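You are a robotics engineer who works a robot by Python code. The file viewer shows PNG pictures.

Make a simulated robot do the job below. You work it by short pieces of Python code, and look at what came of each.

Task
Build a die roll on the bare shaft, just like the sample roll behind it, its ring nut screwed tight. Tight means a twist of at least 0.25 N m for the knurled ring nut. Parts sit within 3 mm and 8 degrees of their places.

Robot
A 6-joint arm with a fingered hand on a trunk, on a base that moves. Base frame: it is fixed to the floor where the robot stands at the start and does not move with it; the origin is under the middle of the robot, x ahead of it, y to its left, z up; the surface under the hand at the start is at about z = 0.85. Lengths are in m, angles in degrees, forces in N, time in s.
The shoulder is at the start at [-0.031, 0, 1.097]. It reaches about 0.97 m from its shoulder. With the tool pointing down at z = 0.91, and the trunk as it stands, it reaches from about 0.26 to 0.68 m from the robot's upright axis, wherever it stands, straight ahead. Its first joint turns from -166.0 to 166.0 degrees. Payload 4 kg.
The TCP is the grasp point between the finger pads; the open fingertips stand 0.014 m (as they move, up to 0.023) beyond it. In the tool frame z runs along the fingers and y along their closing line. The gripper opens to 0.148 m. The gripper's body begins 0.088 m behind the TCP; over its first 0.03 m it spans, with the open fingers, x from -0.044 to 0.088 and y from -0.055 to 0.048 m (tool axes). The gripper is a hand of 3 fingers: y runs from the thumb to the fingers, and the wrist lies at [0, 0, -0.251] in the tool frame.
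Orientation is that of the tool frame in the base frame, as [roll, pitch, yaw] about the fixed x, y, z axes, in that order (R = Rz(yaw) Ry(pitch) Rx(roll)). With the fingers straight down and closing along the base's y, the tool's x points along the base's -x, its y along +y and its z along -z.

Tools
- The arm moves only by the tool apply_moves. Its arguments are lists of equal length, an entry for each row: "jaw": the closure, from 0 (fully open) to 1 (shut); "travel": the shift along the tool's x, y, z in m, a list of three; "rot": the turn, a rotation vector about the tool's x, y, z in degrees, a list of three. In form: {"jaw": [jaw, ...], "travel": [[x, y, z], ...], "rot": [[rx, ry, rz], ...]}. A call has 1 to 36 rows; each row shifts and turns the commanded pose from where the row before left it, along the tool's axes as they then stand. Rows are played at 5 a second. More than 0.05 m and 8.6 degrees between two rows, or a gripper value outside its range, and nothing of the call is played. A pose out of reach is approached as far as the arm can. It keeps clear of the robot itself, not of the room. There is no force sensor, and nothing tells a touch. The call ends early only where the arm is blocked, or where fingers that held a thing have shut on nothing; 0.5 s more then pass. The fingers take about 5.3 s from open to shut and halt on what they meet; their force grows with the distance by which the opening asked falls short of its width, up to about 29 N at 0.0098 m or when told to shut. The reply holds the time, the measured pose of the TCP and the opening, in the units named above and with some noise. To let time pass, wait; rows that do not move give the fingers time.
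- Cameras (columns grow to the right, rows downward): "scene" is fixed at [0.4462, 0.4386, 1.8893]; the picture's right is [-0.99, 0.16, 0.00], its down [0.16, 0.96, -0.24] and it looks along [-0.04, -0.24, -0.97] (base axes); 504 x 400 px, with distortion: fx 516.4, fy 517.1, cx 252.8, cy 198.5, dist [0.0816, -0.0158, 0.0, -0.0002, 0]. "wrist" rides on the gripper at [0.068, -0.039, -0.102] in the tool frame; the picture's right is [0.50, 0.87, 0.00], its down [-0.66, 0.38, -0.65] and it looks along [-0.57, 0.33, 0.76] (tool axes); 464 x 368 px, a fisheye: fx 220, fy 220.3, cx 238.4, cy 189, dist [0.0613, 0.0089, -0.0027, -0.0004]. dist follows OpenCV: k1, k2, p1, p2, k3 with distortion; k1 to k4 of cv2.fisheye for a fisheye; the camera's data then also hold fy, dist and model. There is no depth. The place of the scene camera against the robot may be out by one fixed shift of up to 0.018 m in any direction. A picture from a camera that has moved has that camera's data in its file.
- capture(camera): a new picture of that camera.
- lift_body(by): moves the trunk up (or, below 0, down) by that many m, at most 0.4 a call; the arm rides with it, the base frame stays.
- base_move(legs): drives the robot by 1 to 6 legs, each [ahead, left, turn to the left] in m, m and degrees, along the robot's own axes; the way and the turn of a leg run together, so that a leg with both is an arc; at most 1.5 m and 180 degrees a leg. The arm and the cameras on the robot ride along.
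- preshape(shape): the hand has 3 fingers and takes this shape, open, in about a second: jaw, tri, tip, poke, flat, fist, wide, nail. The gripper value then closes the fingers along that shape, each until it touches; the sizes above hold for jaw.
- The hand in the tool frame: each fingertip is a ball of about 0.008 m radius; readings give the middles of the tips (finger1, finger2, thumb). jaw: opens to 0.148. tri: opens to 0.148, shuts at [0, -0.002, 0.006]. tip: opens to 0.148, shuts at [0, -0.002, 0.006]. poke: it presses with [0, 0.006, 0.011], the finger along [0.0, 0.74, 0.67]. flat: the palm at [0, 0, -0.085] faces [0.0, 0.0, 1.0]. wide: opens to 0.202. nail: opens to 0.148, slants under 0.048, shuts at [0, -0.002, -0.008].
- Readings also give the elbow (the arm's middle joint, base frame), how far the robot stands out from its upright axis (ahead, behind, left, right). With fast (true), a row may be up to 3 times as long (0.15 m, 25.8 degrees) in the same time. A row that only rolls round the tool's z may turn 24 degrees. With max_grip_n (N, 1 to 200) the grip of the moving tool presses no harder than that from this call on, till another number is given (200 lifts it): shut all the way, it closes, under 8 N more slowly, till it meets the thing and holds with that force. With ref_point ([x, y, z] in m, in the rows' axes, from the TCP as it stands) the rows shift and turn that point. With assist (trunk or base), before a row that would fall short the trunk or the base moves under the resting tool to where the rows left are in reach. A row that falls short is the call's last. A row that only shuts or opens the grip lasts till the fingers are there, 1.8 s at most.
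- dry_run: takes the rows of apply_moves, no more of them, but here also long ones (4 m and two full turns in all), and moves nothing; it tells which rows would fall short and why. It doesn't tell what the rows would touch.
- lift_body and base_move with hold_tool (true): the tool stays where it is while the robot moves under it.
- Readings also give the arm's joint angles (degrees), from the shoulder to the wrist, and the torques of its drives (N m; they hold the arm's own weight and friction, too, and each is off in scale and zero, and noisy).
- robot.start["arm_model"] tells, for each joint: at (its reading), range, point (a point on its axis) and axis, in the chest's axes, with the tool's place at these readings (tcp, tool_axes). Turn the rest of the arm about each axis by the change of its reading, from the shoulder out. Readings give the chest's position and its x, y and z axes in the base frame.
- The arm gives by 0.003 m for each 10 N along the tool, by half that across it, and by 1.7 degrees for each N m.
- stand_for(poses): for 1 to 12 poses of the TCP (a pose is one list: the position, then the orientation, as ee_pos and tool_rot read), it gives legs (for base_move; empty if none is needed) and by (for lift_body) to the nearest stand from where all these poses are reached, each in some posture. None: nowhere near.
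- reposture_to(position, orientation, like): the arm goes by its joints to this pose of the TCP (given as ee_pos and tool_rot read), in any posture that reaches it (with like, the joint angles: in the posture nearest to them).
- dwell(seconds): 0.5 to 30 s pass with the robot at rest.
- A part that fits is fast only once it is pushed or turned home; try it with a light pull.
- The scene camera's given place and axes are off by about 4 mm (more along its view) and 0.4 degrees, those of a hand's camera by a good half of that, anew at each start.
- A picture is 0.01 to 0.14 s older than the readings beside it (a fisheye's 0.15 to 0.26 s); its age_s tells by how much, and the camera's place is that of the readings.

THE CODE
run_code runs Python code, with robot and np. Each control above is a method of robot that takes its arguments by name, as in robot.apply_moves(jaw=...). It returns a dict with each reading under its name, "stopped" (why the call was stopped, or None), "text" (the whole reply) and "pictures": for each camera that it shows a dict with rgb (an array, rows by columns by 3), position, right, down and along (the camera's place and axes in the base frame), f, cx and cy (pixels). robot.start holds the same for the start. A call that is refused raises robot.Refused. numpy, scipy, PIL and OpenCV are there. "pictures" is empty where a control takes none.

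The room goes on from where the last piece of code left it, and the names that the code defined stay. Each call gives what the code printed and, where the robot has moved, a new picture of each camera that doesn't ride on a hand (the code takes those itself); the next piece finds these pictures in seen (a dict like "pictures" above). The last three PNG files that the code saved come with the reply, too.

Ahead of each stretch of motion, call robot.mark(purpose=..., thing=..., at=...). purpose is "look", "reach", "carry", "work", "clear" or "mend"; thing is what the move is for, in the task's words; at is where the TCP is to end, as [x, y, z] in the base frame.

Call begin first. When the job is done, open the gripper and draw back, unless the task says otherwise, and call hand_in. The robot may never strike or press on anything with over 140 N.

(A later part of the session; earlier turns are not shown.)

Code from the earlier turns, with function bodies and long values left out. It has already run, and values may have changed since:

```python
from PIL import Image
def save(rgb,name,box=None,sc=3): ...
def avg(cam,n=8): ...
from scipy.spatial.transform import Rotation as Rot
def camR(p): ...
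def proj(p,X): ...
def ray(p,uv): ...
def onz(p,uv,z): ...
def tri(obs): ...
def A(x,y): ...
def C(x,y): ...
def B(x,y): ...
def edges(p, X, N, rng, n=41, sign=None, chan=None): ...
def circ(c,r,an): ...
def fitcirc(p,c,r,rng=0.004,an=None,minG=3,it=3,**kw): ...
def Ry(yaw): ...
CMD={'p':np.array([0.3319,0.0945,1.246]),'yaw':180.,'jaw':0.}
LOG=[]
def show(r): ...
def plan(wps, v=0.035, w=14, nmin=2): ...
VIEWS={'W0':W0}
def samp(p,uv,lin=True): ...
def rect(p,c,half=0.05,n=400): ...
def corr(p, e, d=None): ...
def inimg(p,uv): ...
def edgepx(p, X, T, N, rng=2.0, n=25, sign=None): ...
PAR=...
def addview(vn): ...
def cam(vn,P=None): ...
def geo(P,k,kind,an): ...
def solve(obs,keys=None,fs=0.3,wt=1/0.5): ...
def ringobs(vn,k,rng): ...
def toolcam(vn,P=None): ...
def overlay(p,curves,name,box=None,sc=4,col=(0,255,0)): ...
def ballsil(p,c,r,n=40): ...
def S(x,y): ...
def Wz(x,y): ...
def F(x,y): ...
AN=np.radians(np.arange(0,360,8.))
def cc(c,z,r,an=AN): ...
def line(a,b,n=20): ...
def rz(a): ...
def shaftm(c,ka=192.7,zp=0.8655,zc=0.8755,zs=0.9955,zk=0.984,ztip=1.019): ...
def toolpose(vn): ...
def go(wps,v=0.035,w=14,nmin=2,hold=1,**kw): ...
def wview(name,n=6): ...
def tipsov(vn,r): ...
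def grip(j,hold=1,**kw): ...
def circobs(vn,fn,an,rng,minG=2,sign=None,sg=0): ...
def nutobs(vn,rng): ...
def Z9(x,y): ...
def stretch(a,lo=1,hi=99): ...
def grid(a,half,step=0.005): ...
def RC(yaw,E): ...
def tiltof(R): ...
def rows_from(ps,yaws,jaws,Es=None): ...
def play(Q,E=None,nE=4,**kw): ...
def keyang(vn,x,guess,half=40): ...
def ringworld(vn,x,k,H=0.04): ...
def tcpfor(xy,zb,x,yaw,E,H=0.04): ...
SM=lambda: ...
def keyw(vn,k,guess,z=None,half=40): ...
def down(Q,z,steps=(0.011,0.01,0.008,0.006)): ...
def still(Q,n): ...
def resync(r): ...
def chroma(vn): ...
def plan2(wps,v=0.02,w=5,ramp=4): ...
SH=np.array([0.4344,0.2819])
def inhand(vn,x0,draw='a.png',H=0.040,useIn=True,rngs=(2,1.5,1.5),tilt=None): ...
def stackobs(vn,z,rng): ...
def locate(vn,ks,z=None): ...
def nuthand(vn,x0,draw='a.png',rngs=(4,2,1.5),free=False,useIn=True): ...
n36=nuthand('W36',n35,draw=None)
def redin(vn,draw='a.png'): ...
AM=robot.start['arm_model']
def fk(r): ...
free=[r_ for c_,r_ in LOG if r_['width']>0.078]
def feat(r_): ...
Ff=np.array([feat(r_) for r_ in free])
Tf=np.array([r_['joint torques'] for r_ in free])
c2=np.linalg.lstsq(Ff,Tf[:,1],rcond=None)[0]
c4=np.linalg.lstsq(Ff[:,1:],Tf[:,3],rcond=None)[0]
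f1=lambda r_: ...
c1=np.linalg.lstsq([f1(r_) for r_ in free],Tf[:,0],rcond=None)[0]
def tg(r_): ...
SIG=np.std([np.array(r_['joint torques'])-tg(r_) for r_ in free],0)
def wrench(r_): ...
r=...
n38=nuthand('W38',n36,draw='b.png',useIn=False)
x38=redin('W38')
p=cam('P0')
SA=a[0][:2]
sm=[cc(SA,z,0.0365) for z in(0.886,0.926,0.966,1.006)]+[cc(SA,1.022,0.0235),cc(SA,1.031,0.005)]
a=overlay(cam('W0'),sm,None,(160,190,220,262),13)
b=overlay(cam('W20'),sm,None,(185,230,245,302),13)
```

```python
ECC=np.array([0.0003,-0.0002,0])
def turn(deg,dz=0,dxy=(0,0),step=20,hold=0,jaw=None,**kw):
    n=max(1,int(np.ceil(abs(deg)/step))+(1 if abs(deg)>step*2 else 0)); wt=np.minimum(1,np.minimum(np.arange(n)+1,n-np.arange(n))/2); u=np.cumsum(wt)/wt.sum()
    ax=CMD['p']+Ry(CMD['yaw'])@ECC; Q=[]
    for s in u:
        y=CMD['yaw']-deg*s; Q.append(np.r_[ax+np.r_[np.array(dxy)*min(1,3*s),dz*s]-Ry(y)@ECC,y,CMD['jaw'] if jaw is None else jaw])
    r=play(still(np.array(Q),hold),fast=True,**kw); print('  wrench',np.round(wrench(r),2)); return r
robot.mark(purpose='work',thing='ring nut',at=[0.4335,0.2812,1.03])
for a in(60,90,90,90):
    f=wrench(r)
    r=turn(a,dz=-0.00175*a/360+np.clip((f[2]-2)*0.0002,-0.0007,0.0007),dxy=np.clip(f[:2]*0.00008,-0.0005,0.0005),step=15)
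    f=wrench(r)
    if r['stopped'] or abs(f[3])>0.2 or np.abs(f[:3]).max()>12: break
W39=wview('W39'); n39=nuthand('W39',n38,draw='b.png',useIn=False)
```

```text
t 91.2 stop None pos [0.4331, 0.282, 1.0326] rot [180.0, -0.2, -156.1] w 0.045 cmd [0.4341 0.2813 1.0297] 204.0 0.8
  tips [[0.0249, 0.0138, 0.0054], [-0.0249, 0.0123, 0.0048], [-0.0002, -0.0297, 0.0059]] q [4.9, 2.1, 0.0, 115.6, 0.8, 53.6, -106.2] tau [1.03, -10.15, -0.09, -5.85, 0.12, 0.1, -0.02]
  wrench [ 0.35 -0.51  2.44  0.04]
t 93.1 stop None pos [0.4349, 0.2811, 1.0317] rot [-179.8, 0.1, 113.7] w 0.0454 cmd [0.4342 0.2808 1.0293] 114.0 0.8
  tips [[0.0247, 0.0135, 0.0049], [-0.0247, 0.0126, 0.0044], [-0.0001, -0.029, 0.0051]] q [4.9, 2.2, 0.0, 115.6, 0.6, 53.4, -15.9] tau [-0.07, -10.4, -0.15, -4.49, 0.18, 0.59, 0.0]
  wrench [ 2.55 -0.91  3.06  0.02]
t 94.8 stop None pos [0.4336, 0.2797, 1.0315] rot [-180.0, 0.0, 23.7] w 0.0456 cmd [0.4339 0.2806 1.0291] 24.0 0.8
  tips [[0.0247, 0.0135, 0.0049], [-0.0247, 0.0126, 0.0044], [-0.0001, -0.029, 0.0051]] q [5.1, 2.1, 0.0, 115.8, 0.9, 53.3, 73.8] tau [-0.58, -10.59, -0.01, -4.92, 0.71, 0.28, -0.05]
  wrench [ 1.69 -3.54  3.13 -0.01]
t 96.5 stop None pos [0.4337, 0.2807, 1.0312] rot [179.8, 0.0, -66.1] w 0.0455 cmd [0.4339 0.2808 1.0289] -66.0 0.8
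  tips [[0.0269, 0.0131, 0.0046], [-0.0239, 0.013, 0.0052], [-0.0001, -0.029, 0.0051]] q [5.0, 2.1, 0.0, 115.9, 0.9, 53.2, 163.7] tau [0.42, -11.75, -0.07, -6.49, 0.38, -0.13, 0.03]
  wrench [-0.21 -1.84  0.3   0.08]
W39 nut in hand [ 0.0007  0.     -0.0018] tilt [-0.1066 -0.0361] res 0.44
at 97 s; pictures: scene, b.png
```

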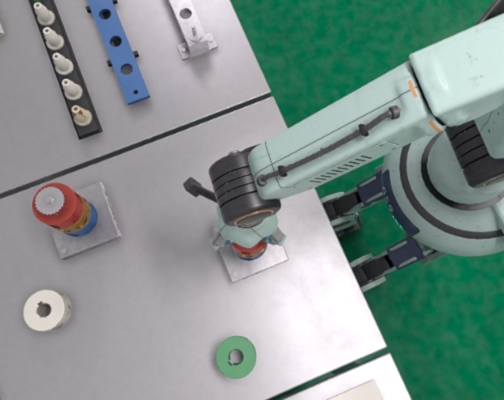

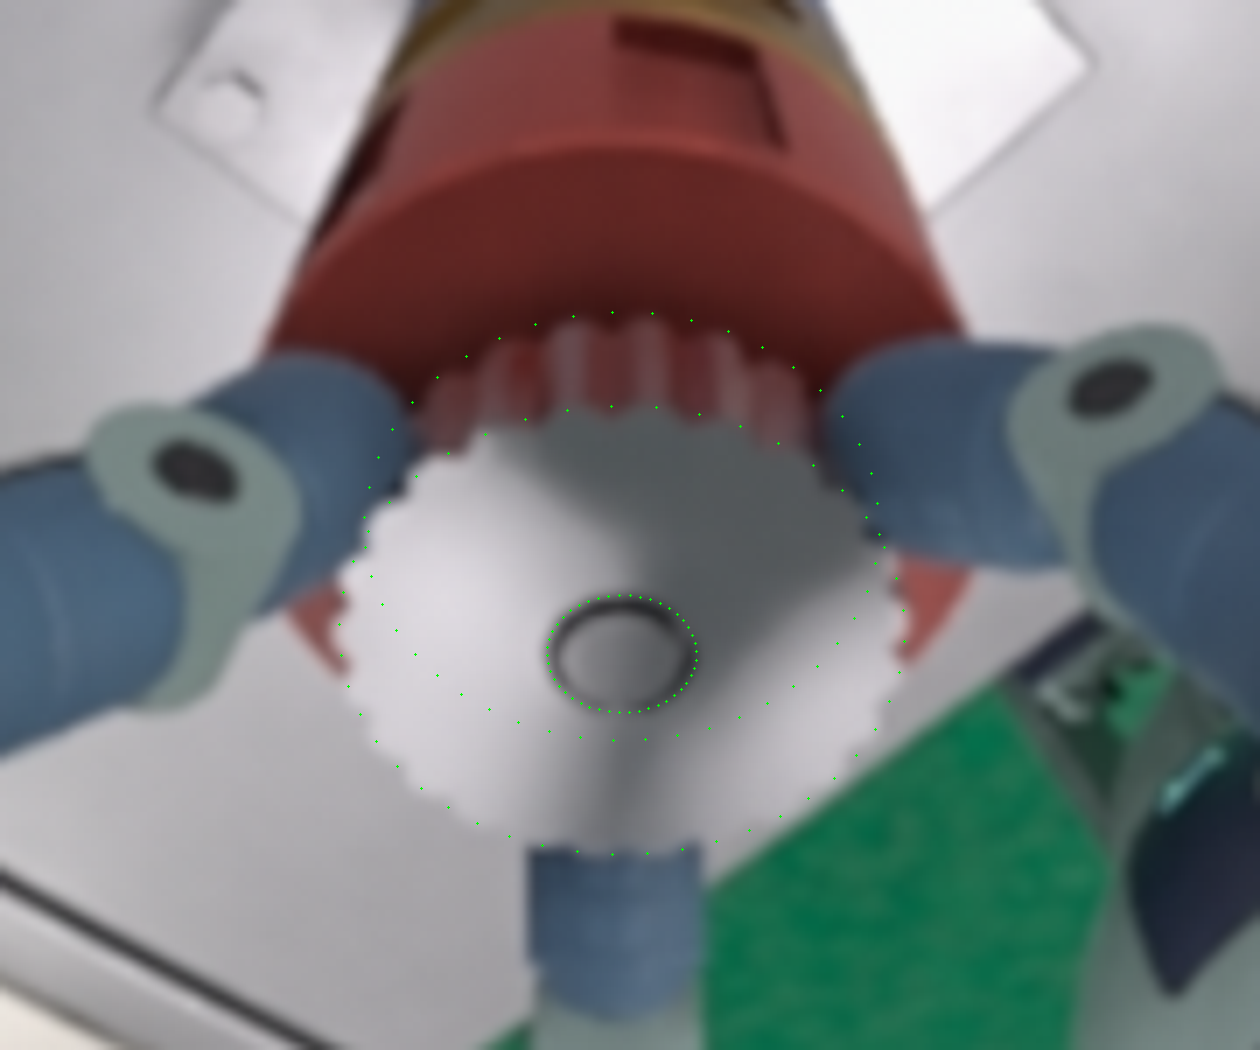

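```python
def rewind(dz=0,to=264,F=15):
    grip(0.58,hold=0)
    turn(CMD['yaw']-to,dz=dz,step=24)
    grip(0.8,hold=0,max_grip_n=6)
    r=grip(0.8,hold=0,max_grip_n=F); print('  wrench',np.round(wrench(r),2)); return r
def stroke(r,segs,pitch=0.00175,lim=0.2,step=20):
    for a in segs:
        f=wrench(r)
        r=turn(a,dz=-pitch*a/360+np.clip((f[2]-0.5)*0.0002,-0.0005,0.0005),dxy=np.clip(f[:2]*0.00006,-0.0004,0.0004),step=step)
        f=wrench(r)
        if r['stopped'] or abs(f[3])>lim or np.abs(f[:3]).max()>12: print('HALT'); break
    return r
robot.mark(purpose='work',thing='ring nut',at=[0.4337,0.2807,1.0305])
r=rewind(dz=0.0018)
W40=wview('W40'); n40=nuthand('W40',n39,draw='a.png',useIn=False)
r=stroke(r,(165,165))
W41=wview('W41'); n41=nuthand('W41',n40,draw='b.png',useIn=False)
```

```text
t 97.6 stop None pos [0.4339, 0.2815, 1.0297] rot [179.8, 0.0, -66.0] w 0.0618 cmd [0.4339 0.2808 1.0289] -66.0 0.58
  tips [[0.0344, 0.0189, 0.0059], [-0.0342, 0.0194, 0.0059], [-0.0004, -0.0385, 0.0061]] q [5.1, 2.2, 0.0, 116.0, 0.9, 53.1, 163.5] tau [0.82, -11.4, -0.13, -6.78, -0.05, 0.0, -0.04]
t 101.0 stop None pos [0.4344, 0.2837, 1.0318] rot [179.8, -0.2, -95.9] w 0.062 cmd [0.4341 0.2809 1.0307] 264.0 0.58
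  tips [[0.0342, 0.0199, 0.0057], [-0.0342, 0.0194, 0.0059], [-0.0004, -0.0385, 0.0061]] q [4.8, 2.2, 0.0, 115.6, 0.8, 53.5, -166.3] tau [0.76, -11.16, -0.17, -6.88, -0.08, 0.08, -0.07]
  wrench [ 0.12  0.04 -0.49 -0.03]
t 101.9 stop None pos [0.4347, 0.2835, 1.0314] rot [179.8, -0.2, -96.2] w 0.0441 cmd [0.4341 0.2809 1.0307] 264.0 0.8
  tips [[0.0257, 0.0155, 0.006], [-0.0234, 0.0143, 0.0055], [-0.0005, -0.0294, 0.006]] q [4.8, 2.2, 0.0, 115.6, 0.8, 53.5, -166.1] tau [0.4, -11.35, -0.04, -6.45, 0.07, 0.14, 0.02]
t 102.5 stop None pos [0.4339, 0.2822, 1.0303] rot [179.8, -0.2, -96.2] w 0.044 cmd [0.4341 0.2809 1.0307] 264.0 0.8
  tips [[0.0257, 0.0155, 0.006], [-0.0234, 0.0143, 0.0055], [-0.0004, -0.0288, 0.0041]] q [4.8, 2.2, 0.0, 115.7, 0.8, 53.4, -166.1] tau [0.59, -12.41, -0.05, -6.98, 0.18, 0.14, -0.05]
  wrench [ 0.66 -0.99 -2.22 -0.  ]
W40 nut in hand [ 0.001   0.0002 -0.0014] tilt [-0.099  -0.0417] res 0.5
t 104.9 stop None pos [0.4337, 0.2808, 1.0289] rot [179.8, 0.0, 98.9] w 0.0436 cmd [0.4345 0.2803 1.0294] 99.0 0.8
  tips [[0.0244, 0.0161, 0.0046], [-0.0234, 0.0143, 0.0055], [0.0001, -0.028, 0.004]] q [5.2, 2.1, 0.0, 116.1, 0.9, 52.8, -1.4] tau [-1.04, -11.41, -0.07, -5.5, 0.7, 0.6, -0.05]
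  wrench [ 2.87 -3.59 -0.   -0.02]
t 107.2 stop None pos [0.4332, 0.2818, 1.0293] rot [179.9, 0.4, -65.9] w 0.0434 cmd [0.4341 0.2805 1.0285] -66.0 0.8
  tips [[0.026, 0.0139, 0.0048], [-0.0228, 0.0137, 0.0046], [0.0001, -0.028, 0.004]] q [5.1, 2.3, 0.0, 115.9, 1.3, 53.1, 163.2] tau [0.66, -12.0, -0.12, -6.7, -0.19, -0.24, 0.0]
  wrench [-0.93  0.43  0.03  0.02]
W41 nut in hand [ 0.0011  0.0005 -0.0017] tilt [-0.1152 -0.038 ] res 0.45
at 107 s; pictures: scene, a.png, b.png
```

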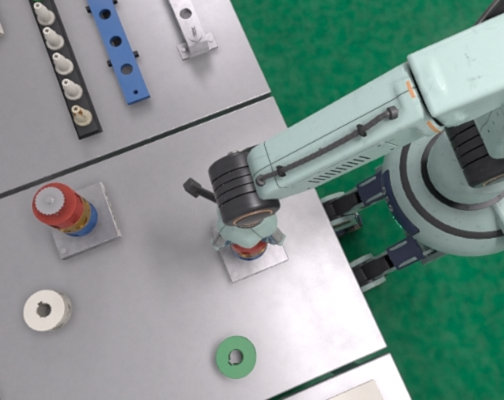

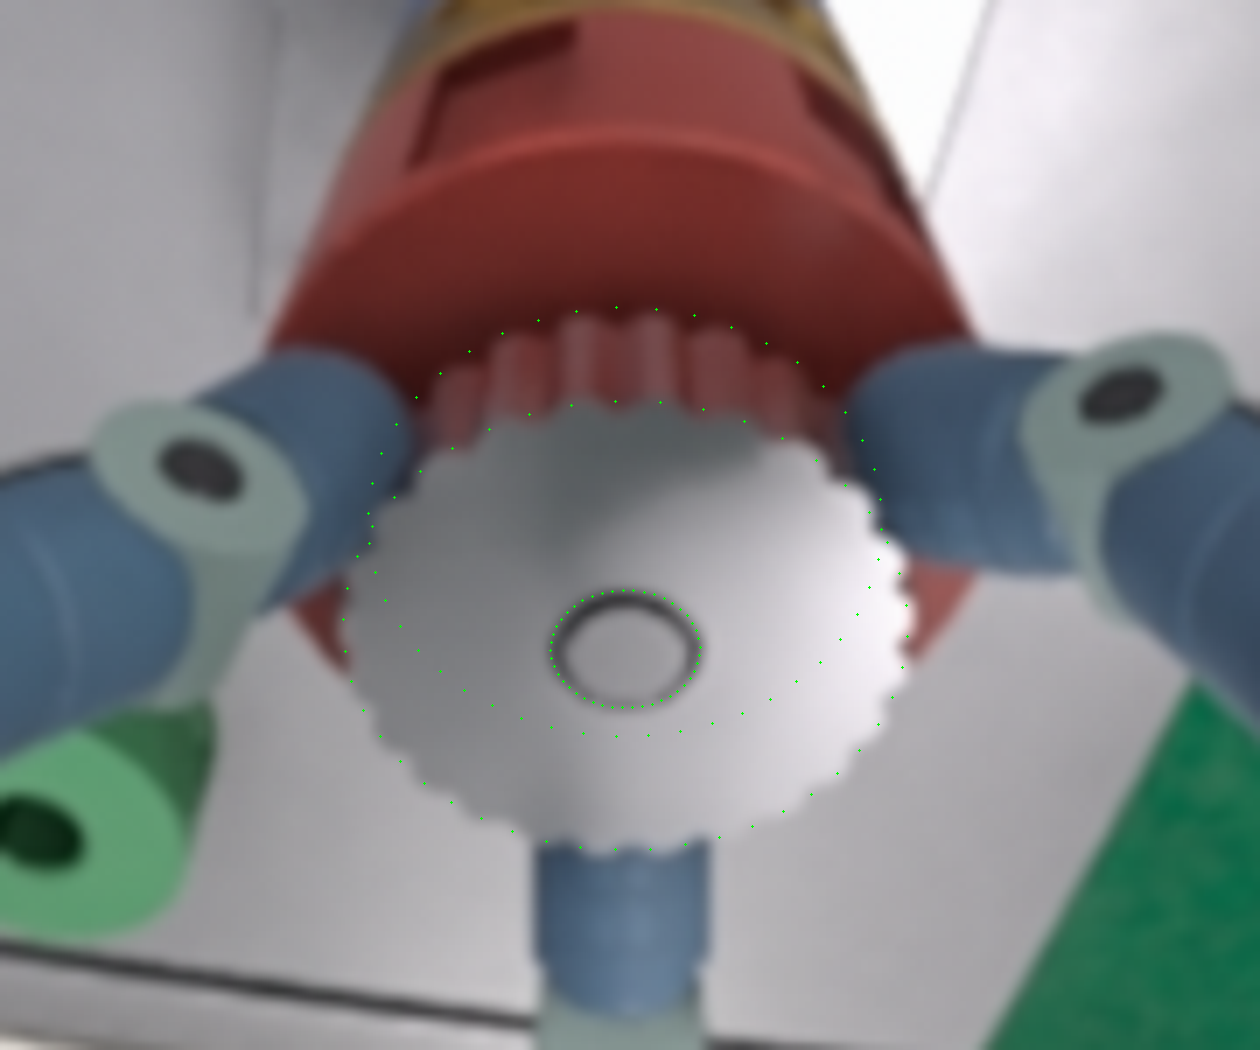

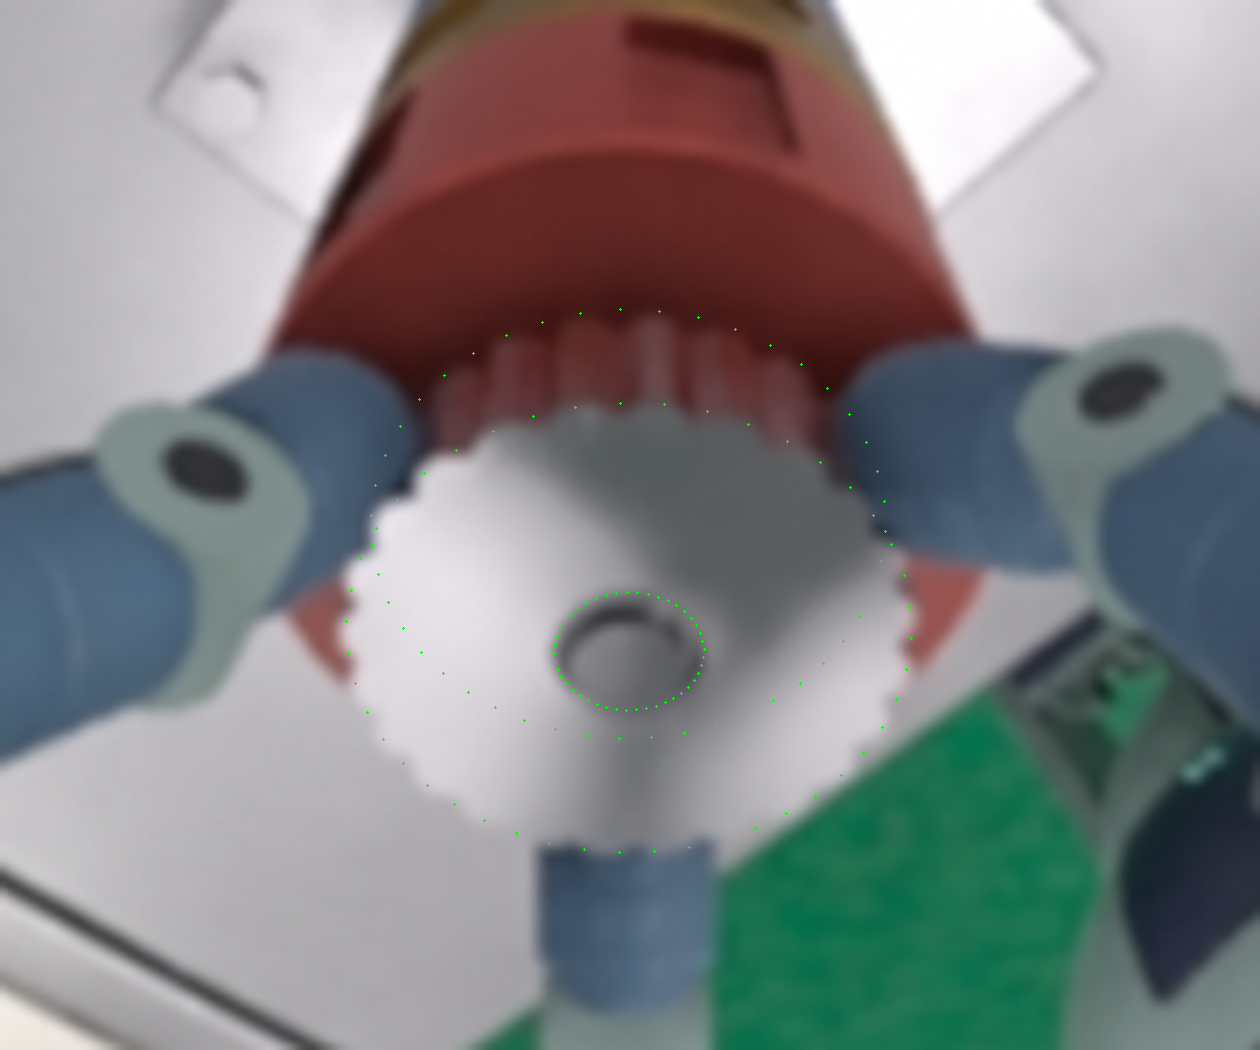

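```python
def gap(vn,n):
    p=toolcam(vn); pc=dict(p); an=np.radians(np.r_[290:372:3]); best=[]
    zs=np.arange(0.010,0.032,0.0001)
    for z in zs:
        X,N=circ([n[0],n[1],z],0.0365,an); a=samp(p,proj(p,X-0.0004*N)); b=samp(p,proj(p,X+0.0004*N)); best.append((b-a)[:,0].mean())
    z=zs[np.argmax(best)]; print(vn,'red top',round(z,4),'nut top over red',round(z-n[2],4))
for vn,n in(('W38',n38),('W39',n39),('W40',n40),('W41',n41)): gap(vn,n)
def rewind(dz=0,to=264,F=15):
    r=grip(0.58,hold=0)
    CMD['E']=0.7*tiltof(Rot.from_euler('xyz',r['tool_rot'],degrees=True).as_matrix())
    turn(CMD['yaw']-to,dz=dz,step=24,E=[0,0],nE=10)
    grip(0.8,hold=0,max_grip_n=6)
    r=grip(0.8,hold=0,max_grip_n=F); print('  wrench',np.round(wrench(r),2)); return r
ECC=np.array([0.0004,0.0001,0])
robot.mark(purpose='work',thing='ring nut',at=[0.4337,0.2807,1.028])
r=rewind(dz=0.001)
r=stroke(r,(165,165))
W42=wview('W42'); n42=nuthand('W42',n41,draw='b.png',useIn=False); gap('W42',n42)
```

```text
W38 red top 0.0188 nut top over red 0.0203
W39 red top 0.0178 nut top over red 0.0196
W40 red top 0.0179 nut top over red 0.0193
W41 red top 0.0167 nut top over red 0.0184
t 108.2 stop None pos [0.4332, 0.2817, 1.0293] rot [179.9, 0.3, -65.8] w 0.0632 cmd [0.4341 0.2805 1.0285] -66.0 0.58
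  tips [[0.0333, 0.0204, 0.0061], [-0.034, 0.0191, 0.0045], [0.0, -0.0391, 0.0056]] q [5.1, 2.3, 0.0, 115.9, 1.2, 53.1, 163.1] tau [0.66, -11.38, 0.04, -6.54, -0.03, -0.04, -0.04]
t 111.6 stop None pos [0.4336, 0.282, 1.0299] rot [-179.9, -0.1, -95.8] w 0.0632 cmd [0.4343 0.2805 1.0295] 264.0 0.58
  tips [[0.0333, 0.0204, 0.0061], [-0.034, 0.0191, 0.0045], [0.0, -0.0391, 0.0056]] q [5.0, 2.1, 0.0, 115.9, 0.8, 53.0, -166.6] tau [0.57, -11.43, -0.1, -6.42, -0.08, -0.08, 0.0]
  wrench [-0.31  0.02  0.58  0.02]
t 112.5 stop None pos [0.4335, 0.2818, 1.0299] rot [-179.9, -0.2, -96.1] w 0.0422 cmd [0.4343 0.2805 1.0295] 264.0 0.8
  tips [[0.0263, 0.0152, 0.006], [-0.0258, 0.015, 0.0059], [-0.0003, -0.0295, 0.0058]] q [5.0, 2.1, 0.0, 116.0, 0.9, 53.0, -166.3] tau [0.68, -11.1, -0.11, -6.35, 0.02, -0.06, -0.04]
t 113.1 stop None pos [0.4335, 0.2809, 1.0295] rot [-179.9, -0.2, -96.1] w 0.0431 cmd [0.4343 0.2805 1.0295] 264.0 0.8
  tips [[0.0251, 0.0146, 0.0054], [-0.0234, 0.0147, 0.0044], [0.0001, -0.0284, 0.0066]] q [5.0, 2.1, 0.0, 116.0, 0.8, 52.9, -166.4] tau [0.4, -11.59, -0.11, -6.81, 0.0, 0.09, 0.02]
  wrench [ 0.3  -0.27 -0.93  0.04]
t 116.1 stop None pos [0.4335, 0.2804, 1.0291] rot [-179.8, 0.3, 99.0] w 0.043 cmd [0.4342 0.2797 1.0284] 99.0 0.8
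  tips [[0.0245, 0.0154, 0.0051], [-0.0248, 0.0139, 0.0045], [0.0002, -0.0277, 0.0047]] q [5.0, 2.4, 0.0, 115.8, 0.6, 53.2, -1.3] tau [0.94, -14.37, -0.01, -8.71, 0.08, 0.04, -0.06]
  wrench [ 0.13 -0.56 -7.22 -0.01]
t 118.5 stop None pos [0.4326, 0.282, 1.0289] rot [179.8, -0.2, -66.0] w 0.0437 cmd [0.4342 0.2805 1.0271] -66.0 0.8
  tips [[0.0255, 0.0139, 0.0061], [-0.0238, 0.0143, 0.0056], [0.0002, -0.0277, 0.0047]] q [5.0, 2.3, 0.0, 116.1, 0.8, 52.8, 163.8] tau [-0.01, -12.93, 0.01, -6.68, 0.21, 0.42, -0.02]
  wrench [ 1.87 -1.19 -3.26  0.01]
W42 nut in hand [ 0.0003  0.0007 -0.001 ] tilt [-0.1347 -0.0196] res 0.48
W42 red top 0.0161 nut top over red 0.0171
at 118 s; pictures: scene, b.png
```

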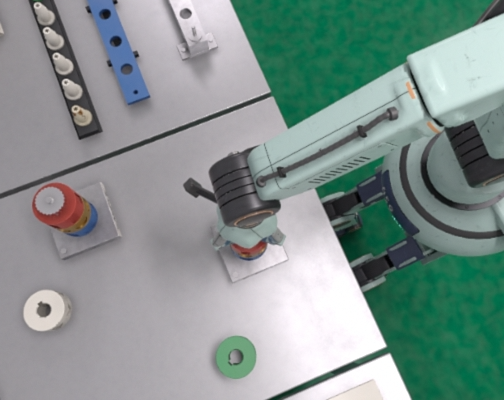

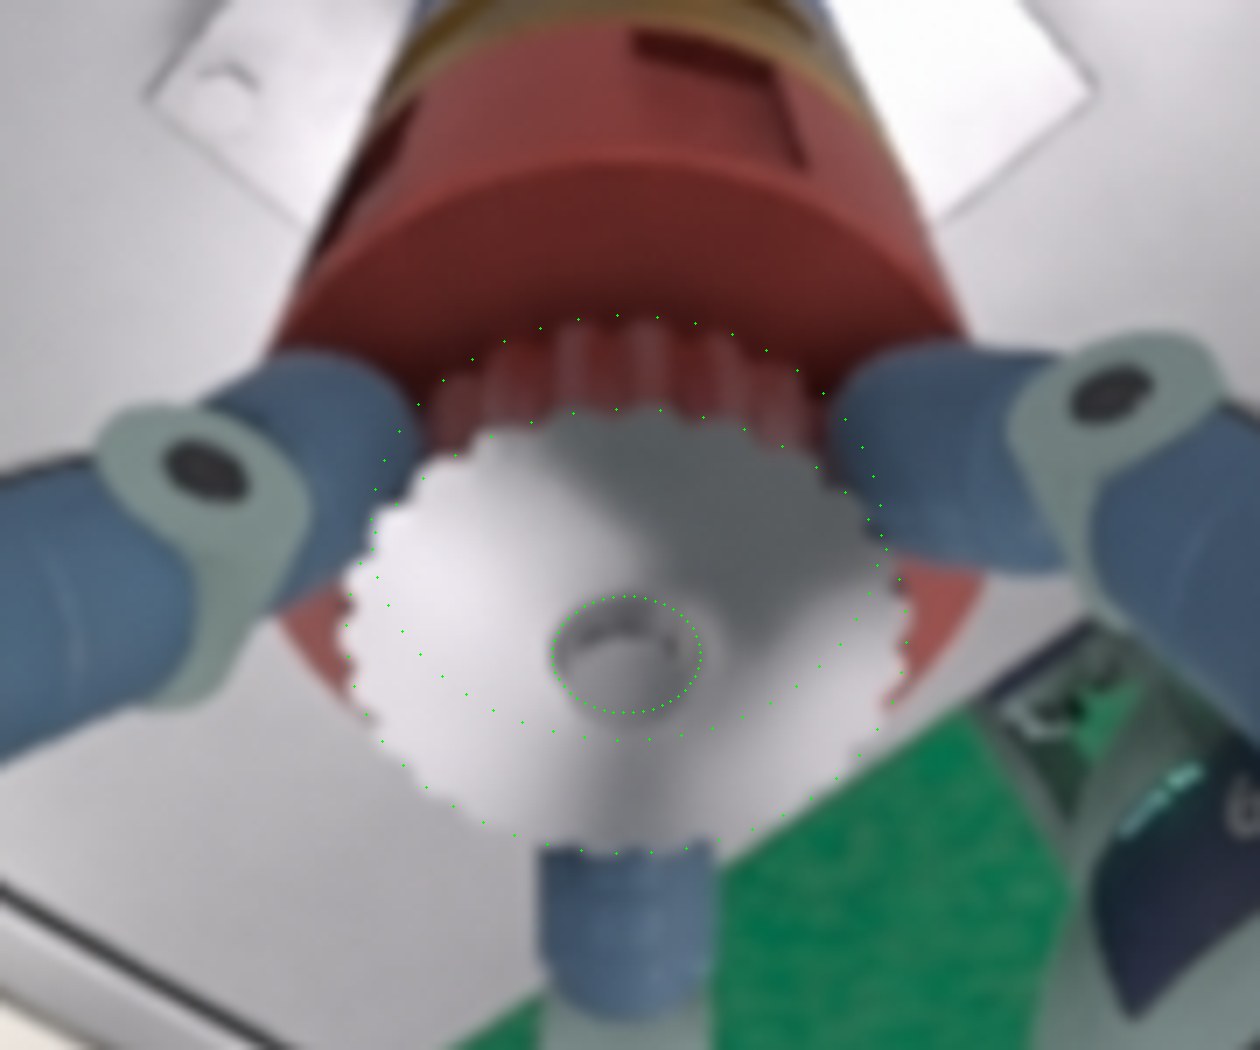

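```python
def rewind(dz=0,to=264,F=15):
    grip(0.58,hold=0)
    turn(CMD['yaw']-to,dz=dz,step=24)
    grip(0.8,hold=0,max_grip_n=6)
    r=grip(0.8,hold=0,max_grip_n=F); print('  wrench',np.round(wrench(r),2)); return r
robot.mark(purpose='work',thing='ring nut',at=[0.4337,0.2807,1.0265])
r=rewind(dz=0.0003)
r=stroke(r,(110,110,110),lim=0.15)
W43=wview('W43'); n43=nuthand('W43',n42,draw='b.png',useIn=False); gap('W43',n43)
```

```text
t 119.9 stop None pos [0.4328, 0.2829, 1.0287] rot [179.9, -0.1, -65.9] w 0.0626 cmd [0.4342 0.2805 1.0271] -66.0 0.58
  tips [[0.0339, 0.0195, 0.0067], [-0.034, 0.0204, 0.0054], [0.0003, -0.0391, 0.0055]] q [4.9, 2.2, 0.0, 116.1, 0.9, 53.0, 163.6] tau [0.76, -11.32, -0.09, -6.56, -0.05, -0.02, -0.04]
t 123.5 stop None pos [0.4331, 0.2811, 1.0274] rot [-179.8, -0.1, -96.1] w 0.0626 cmd [0.4344 0.2805 1.0274] 264.0 0.58
  tips [[0.0339, 0.0195, 0.0067], [-0.0327, 0.0201, 0.0056], [0.0003, -0.0391, 0.0055]] q [4.9, 2.3, 0.0, 116.1, 0.7, 52.6, -166.2] tau [0.9, -10.92, -0.02, -6.85, -0.05, 0.08, -0.07]
  wrench [ 0.09 -0.03 -0.24 -0.03]
t 124.4 stop None pos [0.4337, 0.2822, 1.0271] rot [-179.9, -0.1, -96.0] w 0.0451 cmd [0.4344 0.2805 1.0274] 264.0 0.8
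  tips [[0.0261, 0.0149, 0.0055], [-0.0249, 0.0148, 0.0048], [-0.0002, -0.0284, 0.005]] q [4.9, 2.3, 0.0, 116.1, 0.7, 52.6, -166.3] tau [0.84, -12.09, -0.08, -6.83, 0.08, -0.01, -0.06]
t 125.7 stop None pos [0.4338, 0.2822, 1.0271] rot [-179.9, -0.1, -96.0] w 0.0444 cmd [0.4344 0.2805 1.0274] 264.0 0.8
  tips [[0.0249, 0.0138, 0.0048], [-0.024, 0.0144, 0.0049], [-0.0005, -0.0283, 0.0052]] q [4.9, 2.4, 0.0, 116.1, 0.6, 52.7, -166.3] tau [0.89, -13.47, -0.06, -8.22, -0.02, -0.19, -0.01]
  wrench [-0.78 -0.19 -4.6   0.03]
t 127.4 stop None pos [0.4338, 0.2808, 1.027] rot [-179.7, 0.1, 154.0] w 0.0441 cmd [0.4345 0.2798 1.0264] 154.0 0.8
  tips [[0.0249, 0.0138, 0.0048], [-0.0254, 0.0148, 0.0052], [-0.0005, -0.0283, 0.0052]] q [5.1, 2.4, 0.0, 116.1, 0.7, 52.6, -56.4] tau [2.16, -12.73, -0.08, -7.45, -0.45, 0.16, -0.01]
  wrench [ 0.23  2.32 -3.65  0.04]
t 129.1 stop None pos [0.4338, 0.2801, 1.0271] rot [-180.0, 0.3, 43.9] w 0.0441 cmd [0.4338 0.28   1.0253] 44.0 0.8
  tips [[0.0249, 0.0138, 0.0048], [-0.0237, 0.015, 0.0045], [-0.0005, -0.0283, 0.0052]] q [5.1, 2.4, 0.0, 116.3, 0.8, 52.6, 53.6] tau [0.41, -12.92, -0.12, -6.15, 0.18, 0.61, -0.03]
  wrench [ 2.62 -0.79 -2.97  0.01]
t 130.8 stop None pos [0.4344, 0.2817, 1.0252] rot [-179.9, 0.1, -66.0] w 0.0442 cmd [0.4343 0.2806 1.0243] -66.0 0.8
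  tips [[0.0249, 0.0138, 0.0048], [-0.0243, 0.0142, 0.0051], [0.0003, -0.0293, 0.0053]] q [5.0, 2.5, 0.0, 116.3, 1.0, 52.3, 163.4] tau [-0.48, -11.13, -0.06, -6.9, 0.32, 0.03, -0.03]
  wrench [ 0.2  -2.11 -0.32 -0.01]
W43 nut in hand [ 0.0003  0.0003 -0.0022] tilt [-0.16   -0.0055] res 0.44
W43 red top 0.0127 nut top over red 0.0149
at 131 s; pictures: scene, b.png
```

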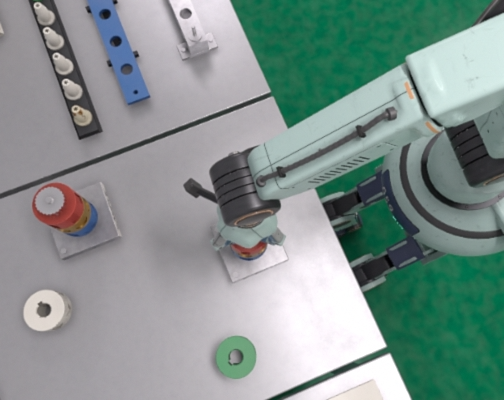

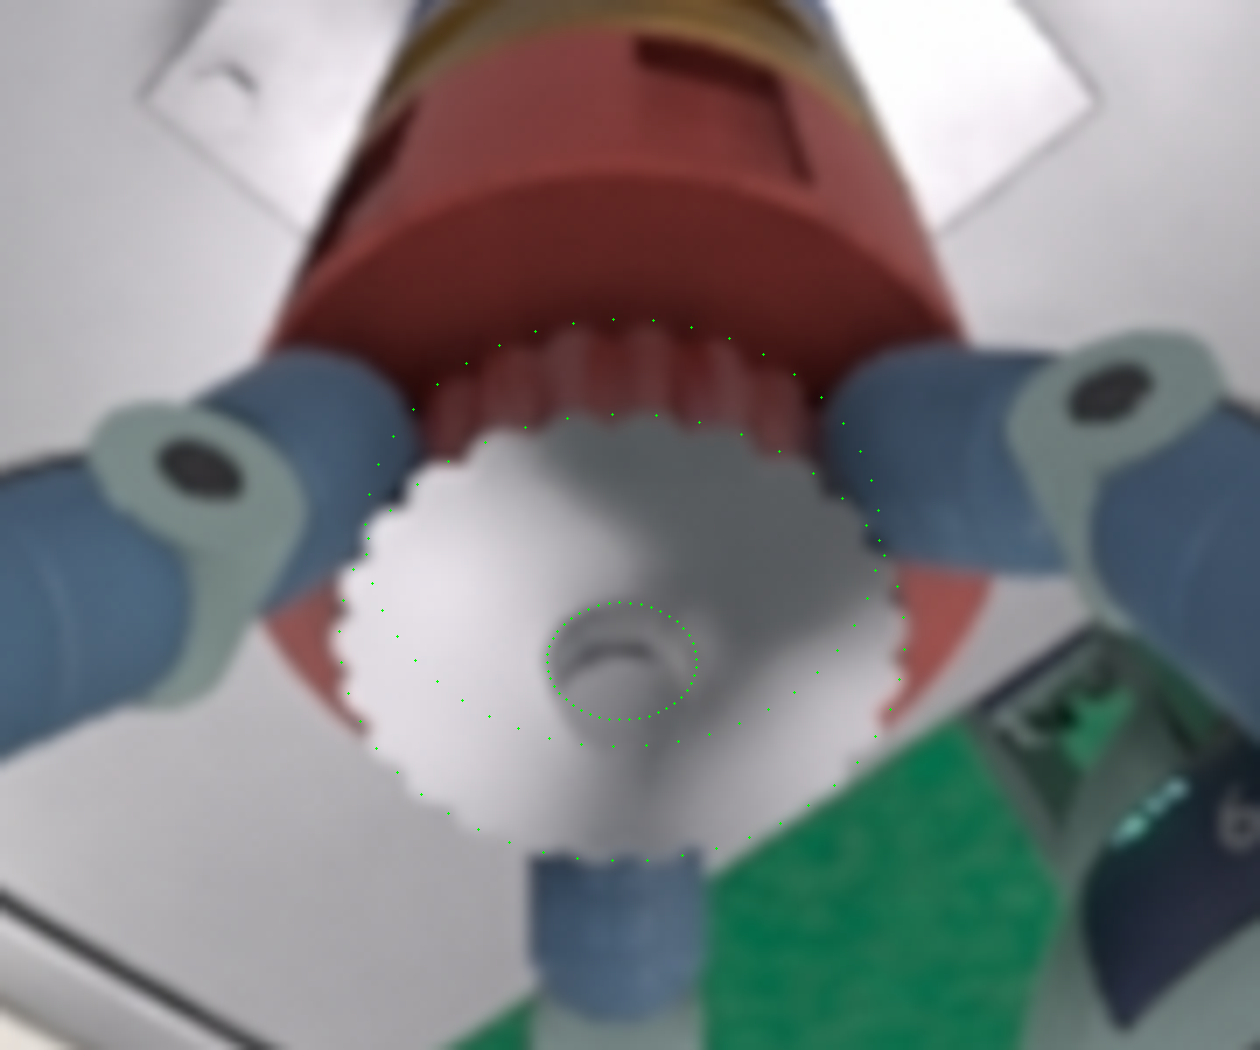

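```python
robot.mark(purpose='work',thing='ring nut',at=[0.4337,0.2807,1.025])
r=rewind(dz=0.0015)
r=stroke(r,(82,83,82,83),lim=0.15)
W44=wview('W44'); n44=nuthand('W44',n43,draw='b.png',useIn=False); gap('W44',n44)
```

```text
t 132.4 stop None pos [0.4335, 0.2812, 1.0249] rot [-180.0, -0.1, -65.7] w 0.0636 cmd [0.4343 0.2806 1.0243] -66.0 0.58
  tips [[0.0341, 0.0192, 0.005], [-0.0336, 0.0204, 0.005], [-0.0006, -0.0394, 0.0053]] q [5.0, 2.6, 0.0, 116.3, 1.0, 52.3, 163.3] tau [0.68, -11.32, -0.09, -6.48, -0.04, -0.05, -0.04]
t 135.8 stop None pos [0.4338, 0.2803, 1.0249] rot [-179.9, 0.1, -95.8] w 0.0636 cmd [0.4345 0.2805 1.0258] 264.0 0.58
  tips [[0.0341, 0.0192, 0.005], [-0.0336, 0.0204, 0.005], [-0.0006, -0.0394, 0.0053]] q [5.1, 2.5, 0.0, 116.3, 1.0, 52.3, -166.8] tau [0.36, -11.88, -0.08, -6.4, -0.05, -0.1, -0.04]
  wrench [-0.29 -0.28  0.21 -0.02]
t 136.9 stop None pos [0.4338, 0.2803, 1.0249] rot [-179.9, 0.1, -95.9] w 0.0441 cmd [0.4345 0.2805 1.0258] 264.0 0.8
  tips [[0.0256, 0.0154, 0.0062], [-0.025, 0.0148, 0.004], [-0.0004, -0.0289, 0.006]] q [5.1, 2.4, 0.0, 116.3, 1.1, 52.2, -166.6] tau [0.53, -11.45, -0.16, -6.35, 0.0, 0.03, -0.02]
t 137.5 stop None pos [0.4339, 0.2803, 1.0244] rot [-179.8, 0.1, -95.9] w 0.0442 cmd [0.4345 0.2805 1.0258] 264.0 0.8
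  tips [[0.0249, 0.0153, 0.0051], [-0.025, 0.0148, 0.004], [0.0002, -0.0288, 0.0051]] q [5.1, 2.4, 0.0, 116.4, 1.0, 52.1, -166.6] tau [0.57, -11.78, -0.05, -6.78, 0.11, 0.25, -0.01]
  wrench [ 0.95 -0.61 -1.67  0.03]
t 139.5 stop None pos [0.4344, 0.2821, 1.0252] rot [-179.8, 0.1, -178.1] w 0.0449 cmd [0.4348 0.28   1.025 ] 182.0 0.8
  tips [[0.0252, 0.014, 0.0058], [-0.0249, 0.0129, 0.0049], [-0.0001, -0.0289, 0.0049]] q [4.9, 2.7, 0.0, 116.2, 0.7, 52.2, -84.2] tau [-0.42, -11.5, -0.08, -7.49, 0.39, -0.29, 0.04]
  wrench [-1.02 -2.4  -0.65  0.06]
t 141.0 stop None pos [0.4338, 0.2808, 1.0239] rot [-179.7, 0.1, 99.2] w 0.0448 cmd [0.4343 0.2796 1.0243] 99.0 0.8
  tips [[0.0262, 0.0133, 0.0046], [-0.0233, 0.0153, 0.004], [-0.0001, -0.0289, 0.0049]] q [5.1, 2.7, 0.0, 116.2, 0.8, 52.5, -1.7] tau [0.58, -11.79, -0.14, -5.69, 0.41, 0.36, 0.16]
  wrench [ 1.68 -1.37  0.07  0.21]
HALT
W44 nut in hand [ 0.0007  0.0001 -0.0021] tilt [-0.1576 -0.003 ] res 0.4
W44 red top 0.0125 nut top over red 0.0146
at 141 s; pictures: scene, b.png
```

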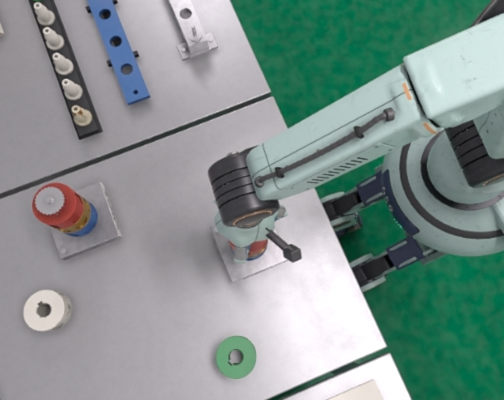

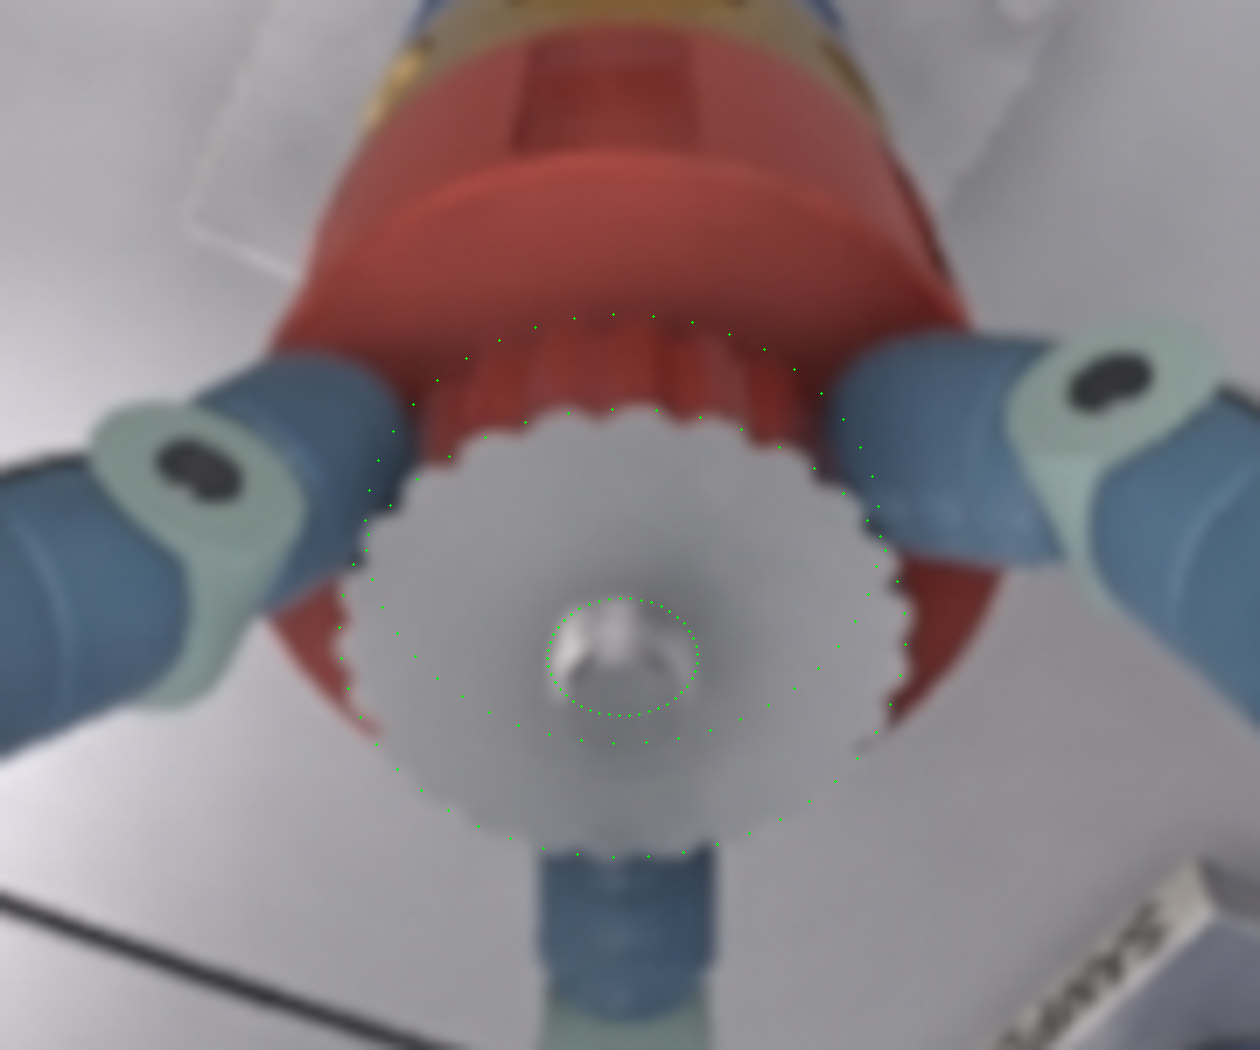

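```python
def phase(vn,n):
    p=toolcam(vn); a=np.radians(np.arange(285,375,0.5)); I=samp(p,proj(p,circ(n[:3],0.0233,a)[0]),False)[:,2]; I=I-np.polyval(np.polyfit(a,I,3),a)
    k=max(range(24,40),key=lambda k:abs((I*np.exp(-1j*k*a)).sum())); z=(I*np.exp(-1j*30*(a-np.radians(330)))).sum(); print(vn,'teeth',k,'phase deg',round(-np.degrees(np.angle(z))/30,1))
phase('W44',n44)
robot.mark(purpose='work',thing='ring nut',at=[0.4338,0.2808,1.024])
r=grip(0.85,hold=2,max_grip_n=200); print(np.round(wrench(r),2))
for i in range(4):
    r=turn(8,step=4,hold=1)
    vn='W45_%d'%i; wview(vn,3); n45=nuthand(vn,n44,draw='b.png',useIn=False); phase(vn,n45)
    if wrench(r)[3]>0.55 or r['stopped'] or np.abs(wrench(r)[:3]).max()>15: break
```

```text
W44 teeth 24 phase deg -3.7
t 141.8 stop None pos [0.4336, 0.279, 1.0237] rot [-179.8, 0.2, 99.5] w 0.0449 cmd [0.4343 0.2796 1.0243] 99.0 0.85
  tips [[0.0256, 0.0139, 0.0053], [-0.0239, 0.0133, 0.0041], [0.0, -0.0287, 0.0046]] q [5.1, 2.8, 0.0, 116.2, 0.8, 52.4, -2.0] tau [0.81, -11.96, -0.04, -6.97, 0.07, -0.06, 0.19]
[-0.3  -0.09 -1.03  0.22]
t 142.6 stop None pos [0.4336, 0.2787, 1.0236] rot [179.8, 0.0, 91.3] w 0.0449 cmd [0.4343 0.2796 1.0243] 91.0 0.85
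  tips [[0.0263, 0.013, 0.0048], [-0.0239, 0.0141, 0.0044], [0.0, -0.0287, 0.0046]] q [5.3, 2.6, 0.0, 116.4, 1.1, 52.0, 5.7] tau [1.07, -12.25, -0.05, -6.98, 0.3, -0.21, 0.23]
  wrench [-0.69 -0.87 -0.91  0.28]
W45_0 nut in hand [ 0.0007  0.0004 -0.0026] tilt [-0.1531  0.0002] res 0.43
W45_0 teeth 24 phase deg -3.5
t 143.6 stop None pos [0.4335, 0.2786, 1.0236] rot [-180.0, 0.1, 83.8] w 0.0449 cmd [0.4342 0.2796 1.0243] 83.0 0.85
  tips [[0.0263, 0.013, 0.0048], [-0.0239, 0.0141, 0.0044], [0.0, -0.0287, 0.0046]] q [5.2, 2.7, 0.0, 116.3, 0.9, 52.2, 13.6] tau [1.1, -11.45, -0.04, -6.75, 0.28, 0.02, 0.41]
  wrench [-0.01 -0.32 -0.39  0.45]
W45_1 nut in hand [ 0.0007  0.0005 -0.0023] tilt [-0.1628  0.0109] res 0.5
W45_1 teeth 24 phase deg -4.3
t 144.4 stop None pos [0.4334, 0.2788, 1.0235] rot [-180.0, -0.1, 75.8] w 0.0452 cmd [0.4342 0.2796 1.0243] 75.0 0.85
  tips [[0.0253, 0.014, 0.0045], [-0.0245, 0.0146, 0.004], [0.0, -0.0287, 0.0046]] q [5.4, 2.6, 0.0, 116.4, 1.3, 52.1, 21.2] tau [1.41, -11.76, -0.05, -6.6, 0.19, -0.01, 0.44]
  wrench [-0.09  0.25 -0.4   0.48]
W45_2 nut in hand [ 0.0001  0.0007 -0.0022] tilt [-0.1561 -0.001 ] res 0.46
W45_2 teeth 24 phase deg -2.8
t 145.4 stop None pos [0.4335, 0.2788, 1.0236] rot [-179.9, 0.0, 68.2] w 0.0452 cmd [0.4341 0.2796 1.0243] 67.0 0.85
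  tips [[0.0253, 0.0129, 0.005], [-0.0245, 0.0146, 0.004], [0.0, -0.0287, 0.0046]] q [5.3, 2.7, 0.0, 116.3, 1.1, 52.3, 29.1] tau [1.71, -11.36, 0.01, -7.97, 0.18, -0.84, 0.56]
  wrench [-3.53  0.23  0.44  0.6 ]
W45_3 nut in hand [ 0.0002  0.0006 -0.0021] tilt [-0.1476 -0.0059] res 0.45
W45_3 teeth 24 phase deg -3.5
at 146 s; pictures: scene, b.png
```

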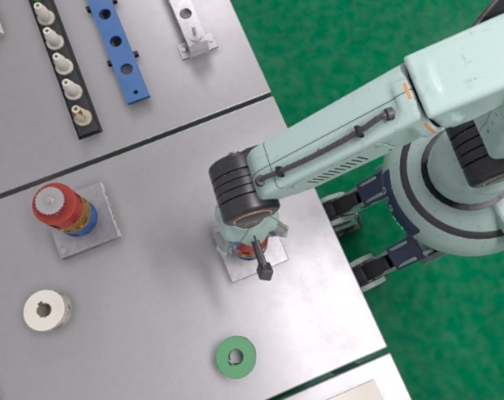

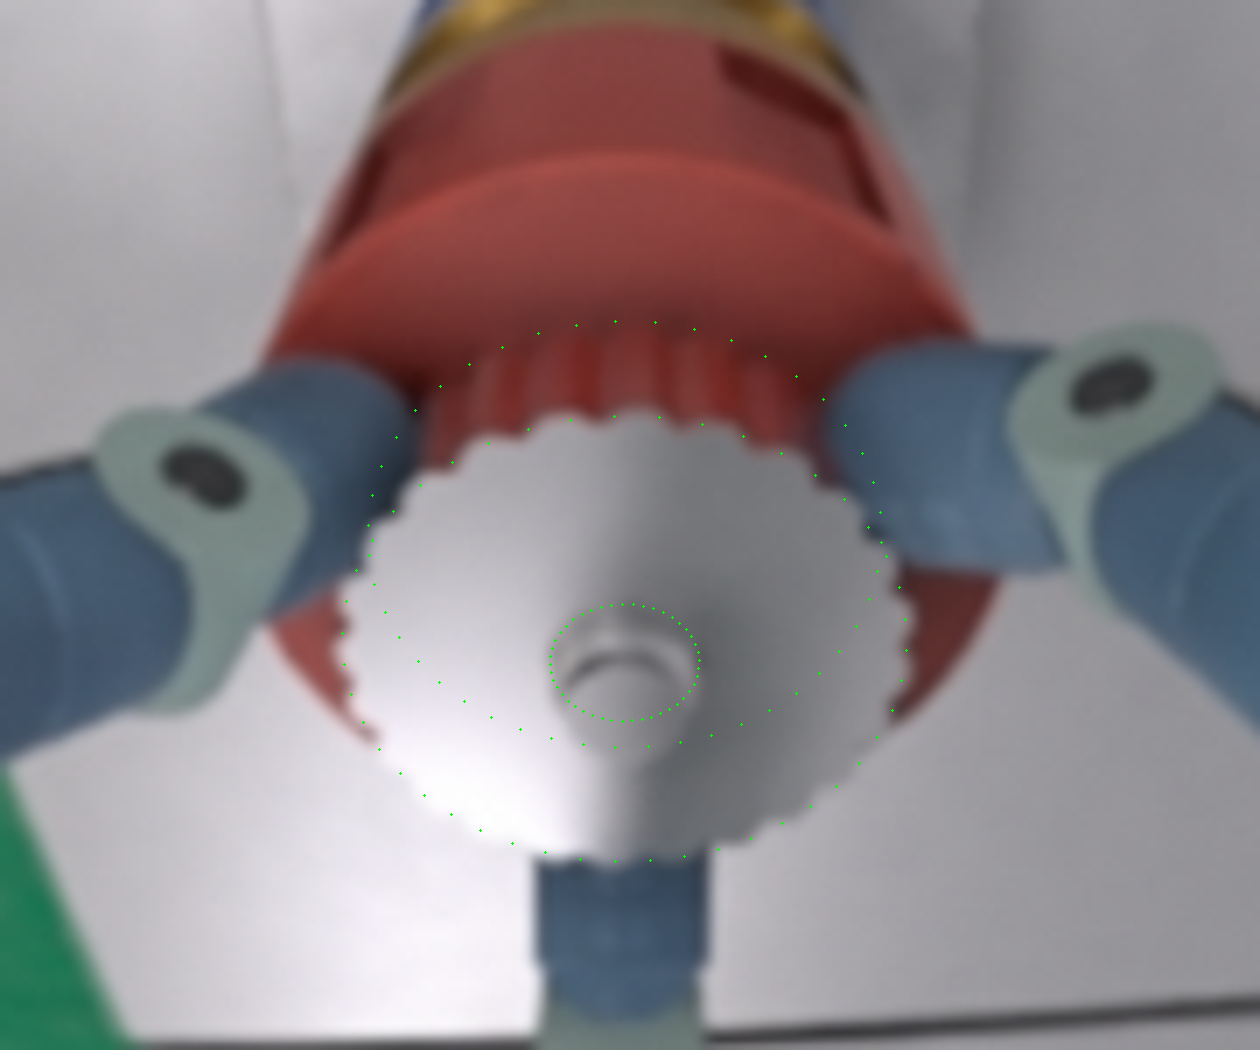

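```python
robot.mark(purpose='clear',thing='ring nut',at=[0.40,0.17,1.16])
r=grip(0.55,hold=0)
wview('W46',4); print(np.round(wrench(r),2))
if r['width']>0.058:
    r=go([(CMD['p']+[0,0,0.06],None,0.35),([0.40,0.17,1.16],None,0.0)],v=0.022,hold=4)
W47=wview('W47'); P9=avg('scene',10); VIEWS['P9']=P9
save(W47['rgb'],'a.png',sc=3)
p=cam('P9')
a=fitcirc(p,np.r_[SH,1.007],0.0365,0.003,an=np.radians(np.r_[175:350:4])); print(a[:2])
overlay(p,[geo(PAR,k,'out',AN)[0] for k in('green','white')]+[cc(SA,1.006,0.0365),cc(SH,1.007,0.0365),cc(SH,1.025,0.0235),cc(SA,1.025,0.0235)],'b.png',(10,130,330,395),5)
save(VIEWS['W46']['rgb'],'c.png',(130,40,350,240),6)
```

```text
t 146.9 stop None pos [0.4339, 0.2786, 1.0241] rot [-179.9, 0.1, 67.1] w 0.0676 cmd [0.4341 0.2796 1.0243] 67.0 0.55
  tips [[0.0366, 0.0213, 0.0058], [-0.0353, 0.0203, 0.0063], [0.0007, -0.0415, 0.0052]] q [5.3, 2.7, 0.0, 116.2, 1.0, 52.3, 30.2] tau [0.81, -11.34, -0.06, -6.56, 0.0, 0.06, -0.05]
[ 0.16 -0.23 -0.03 -0.01]
t 149.8 stop None pos [0.3996, 0.1713, 1.1607] rot [-179.9, 0.1, 67.1] w 0.1465 cmd [0.4  0.17 1.16] 67.0 -0.0
  tips [[0.0713, 0.0413, 0.0057], [-0.0717, 0.0413, 0.0057], [0.0001, -0.0811, 0.006]] q [24.2, -9.3, 0.0, 107.5, 3.7, 73.8, 10.9] tau [0.81, -7.73, -0.23, -7.39, -0.06, 0.06, 0.0]
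(array([0.4347, 0.2824, 1.007 ]), np.float64(0.03678705780493215))
at 150 s; pictures: scene, a.png, b.png, c.png
```

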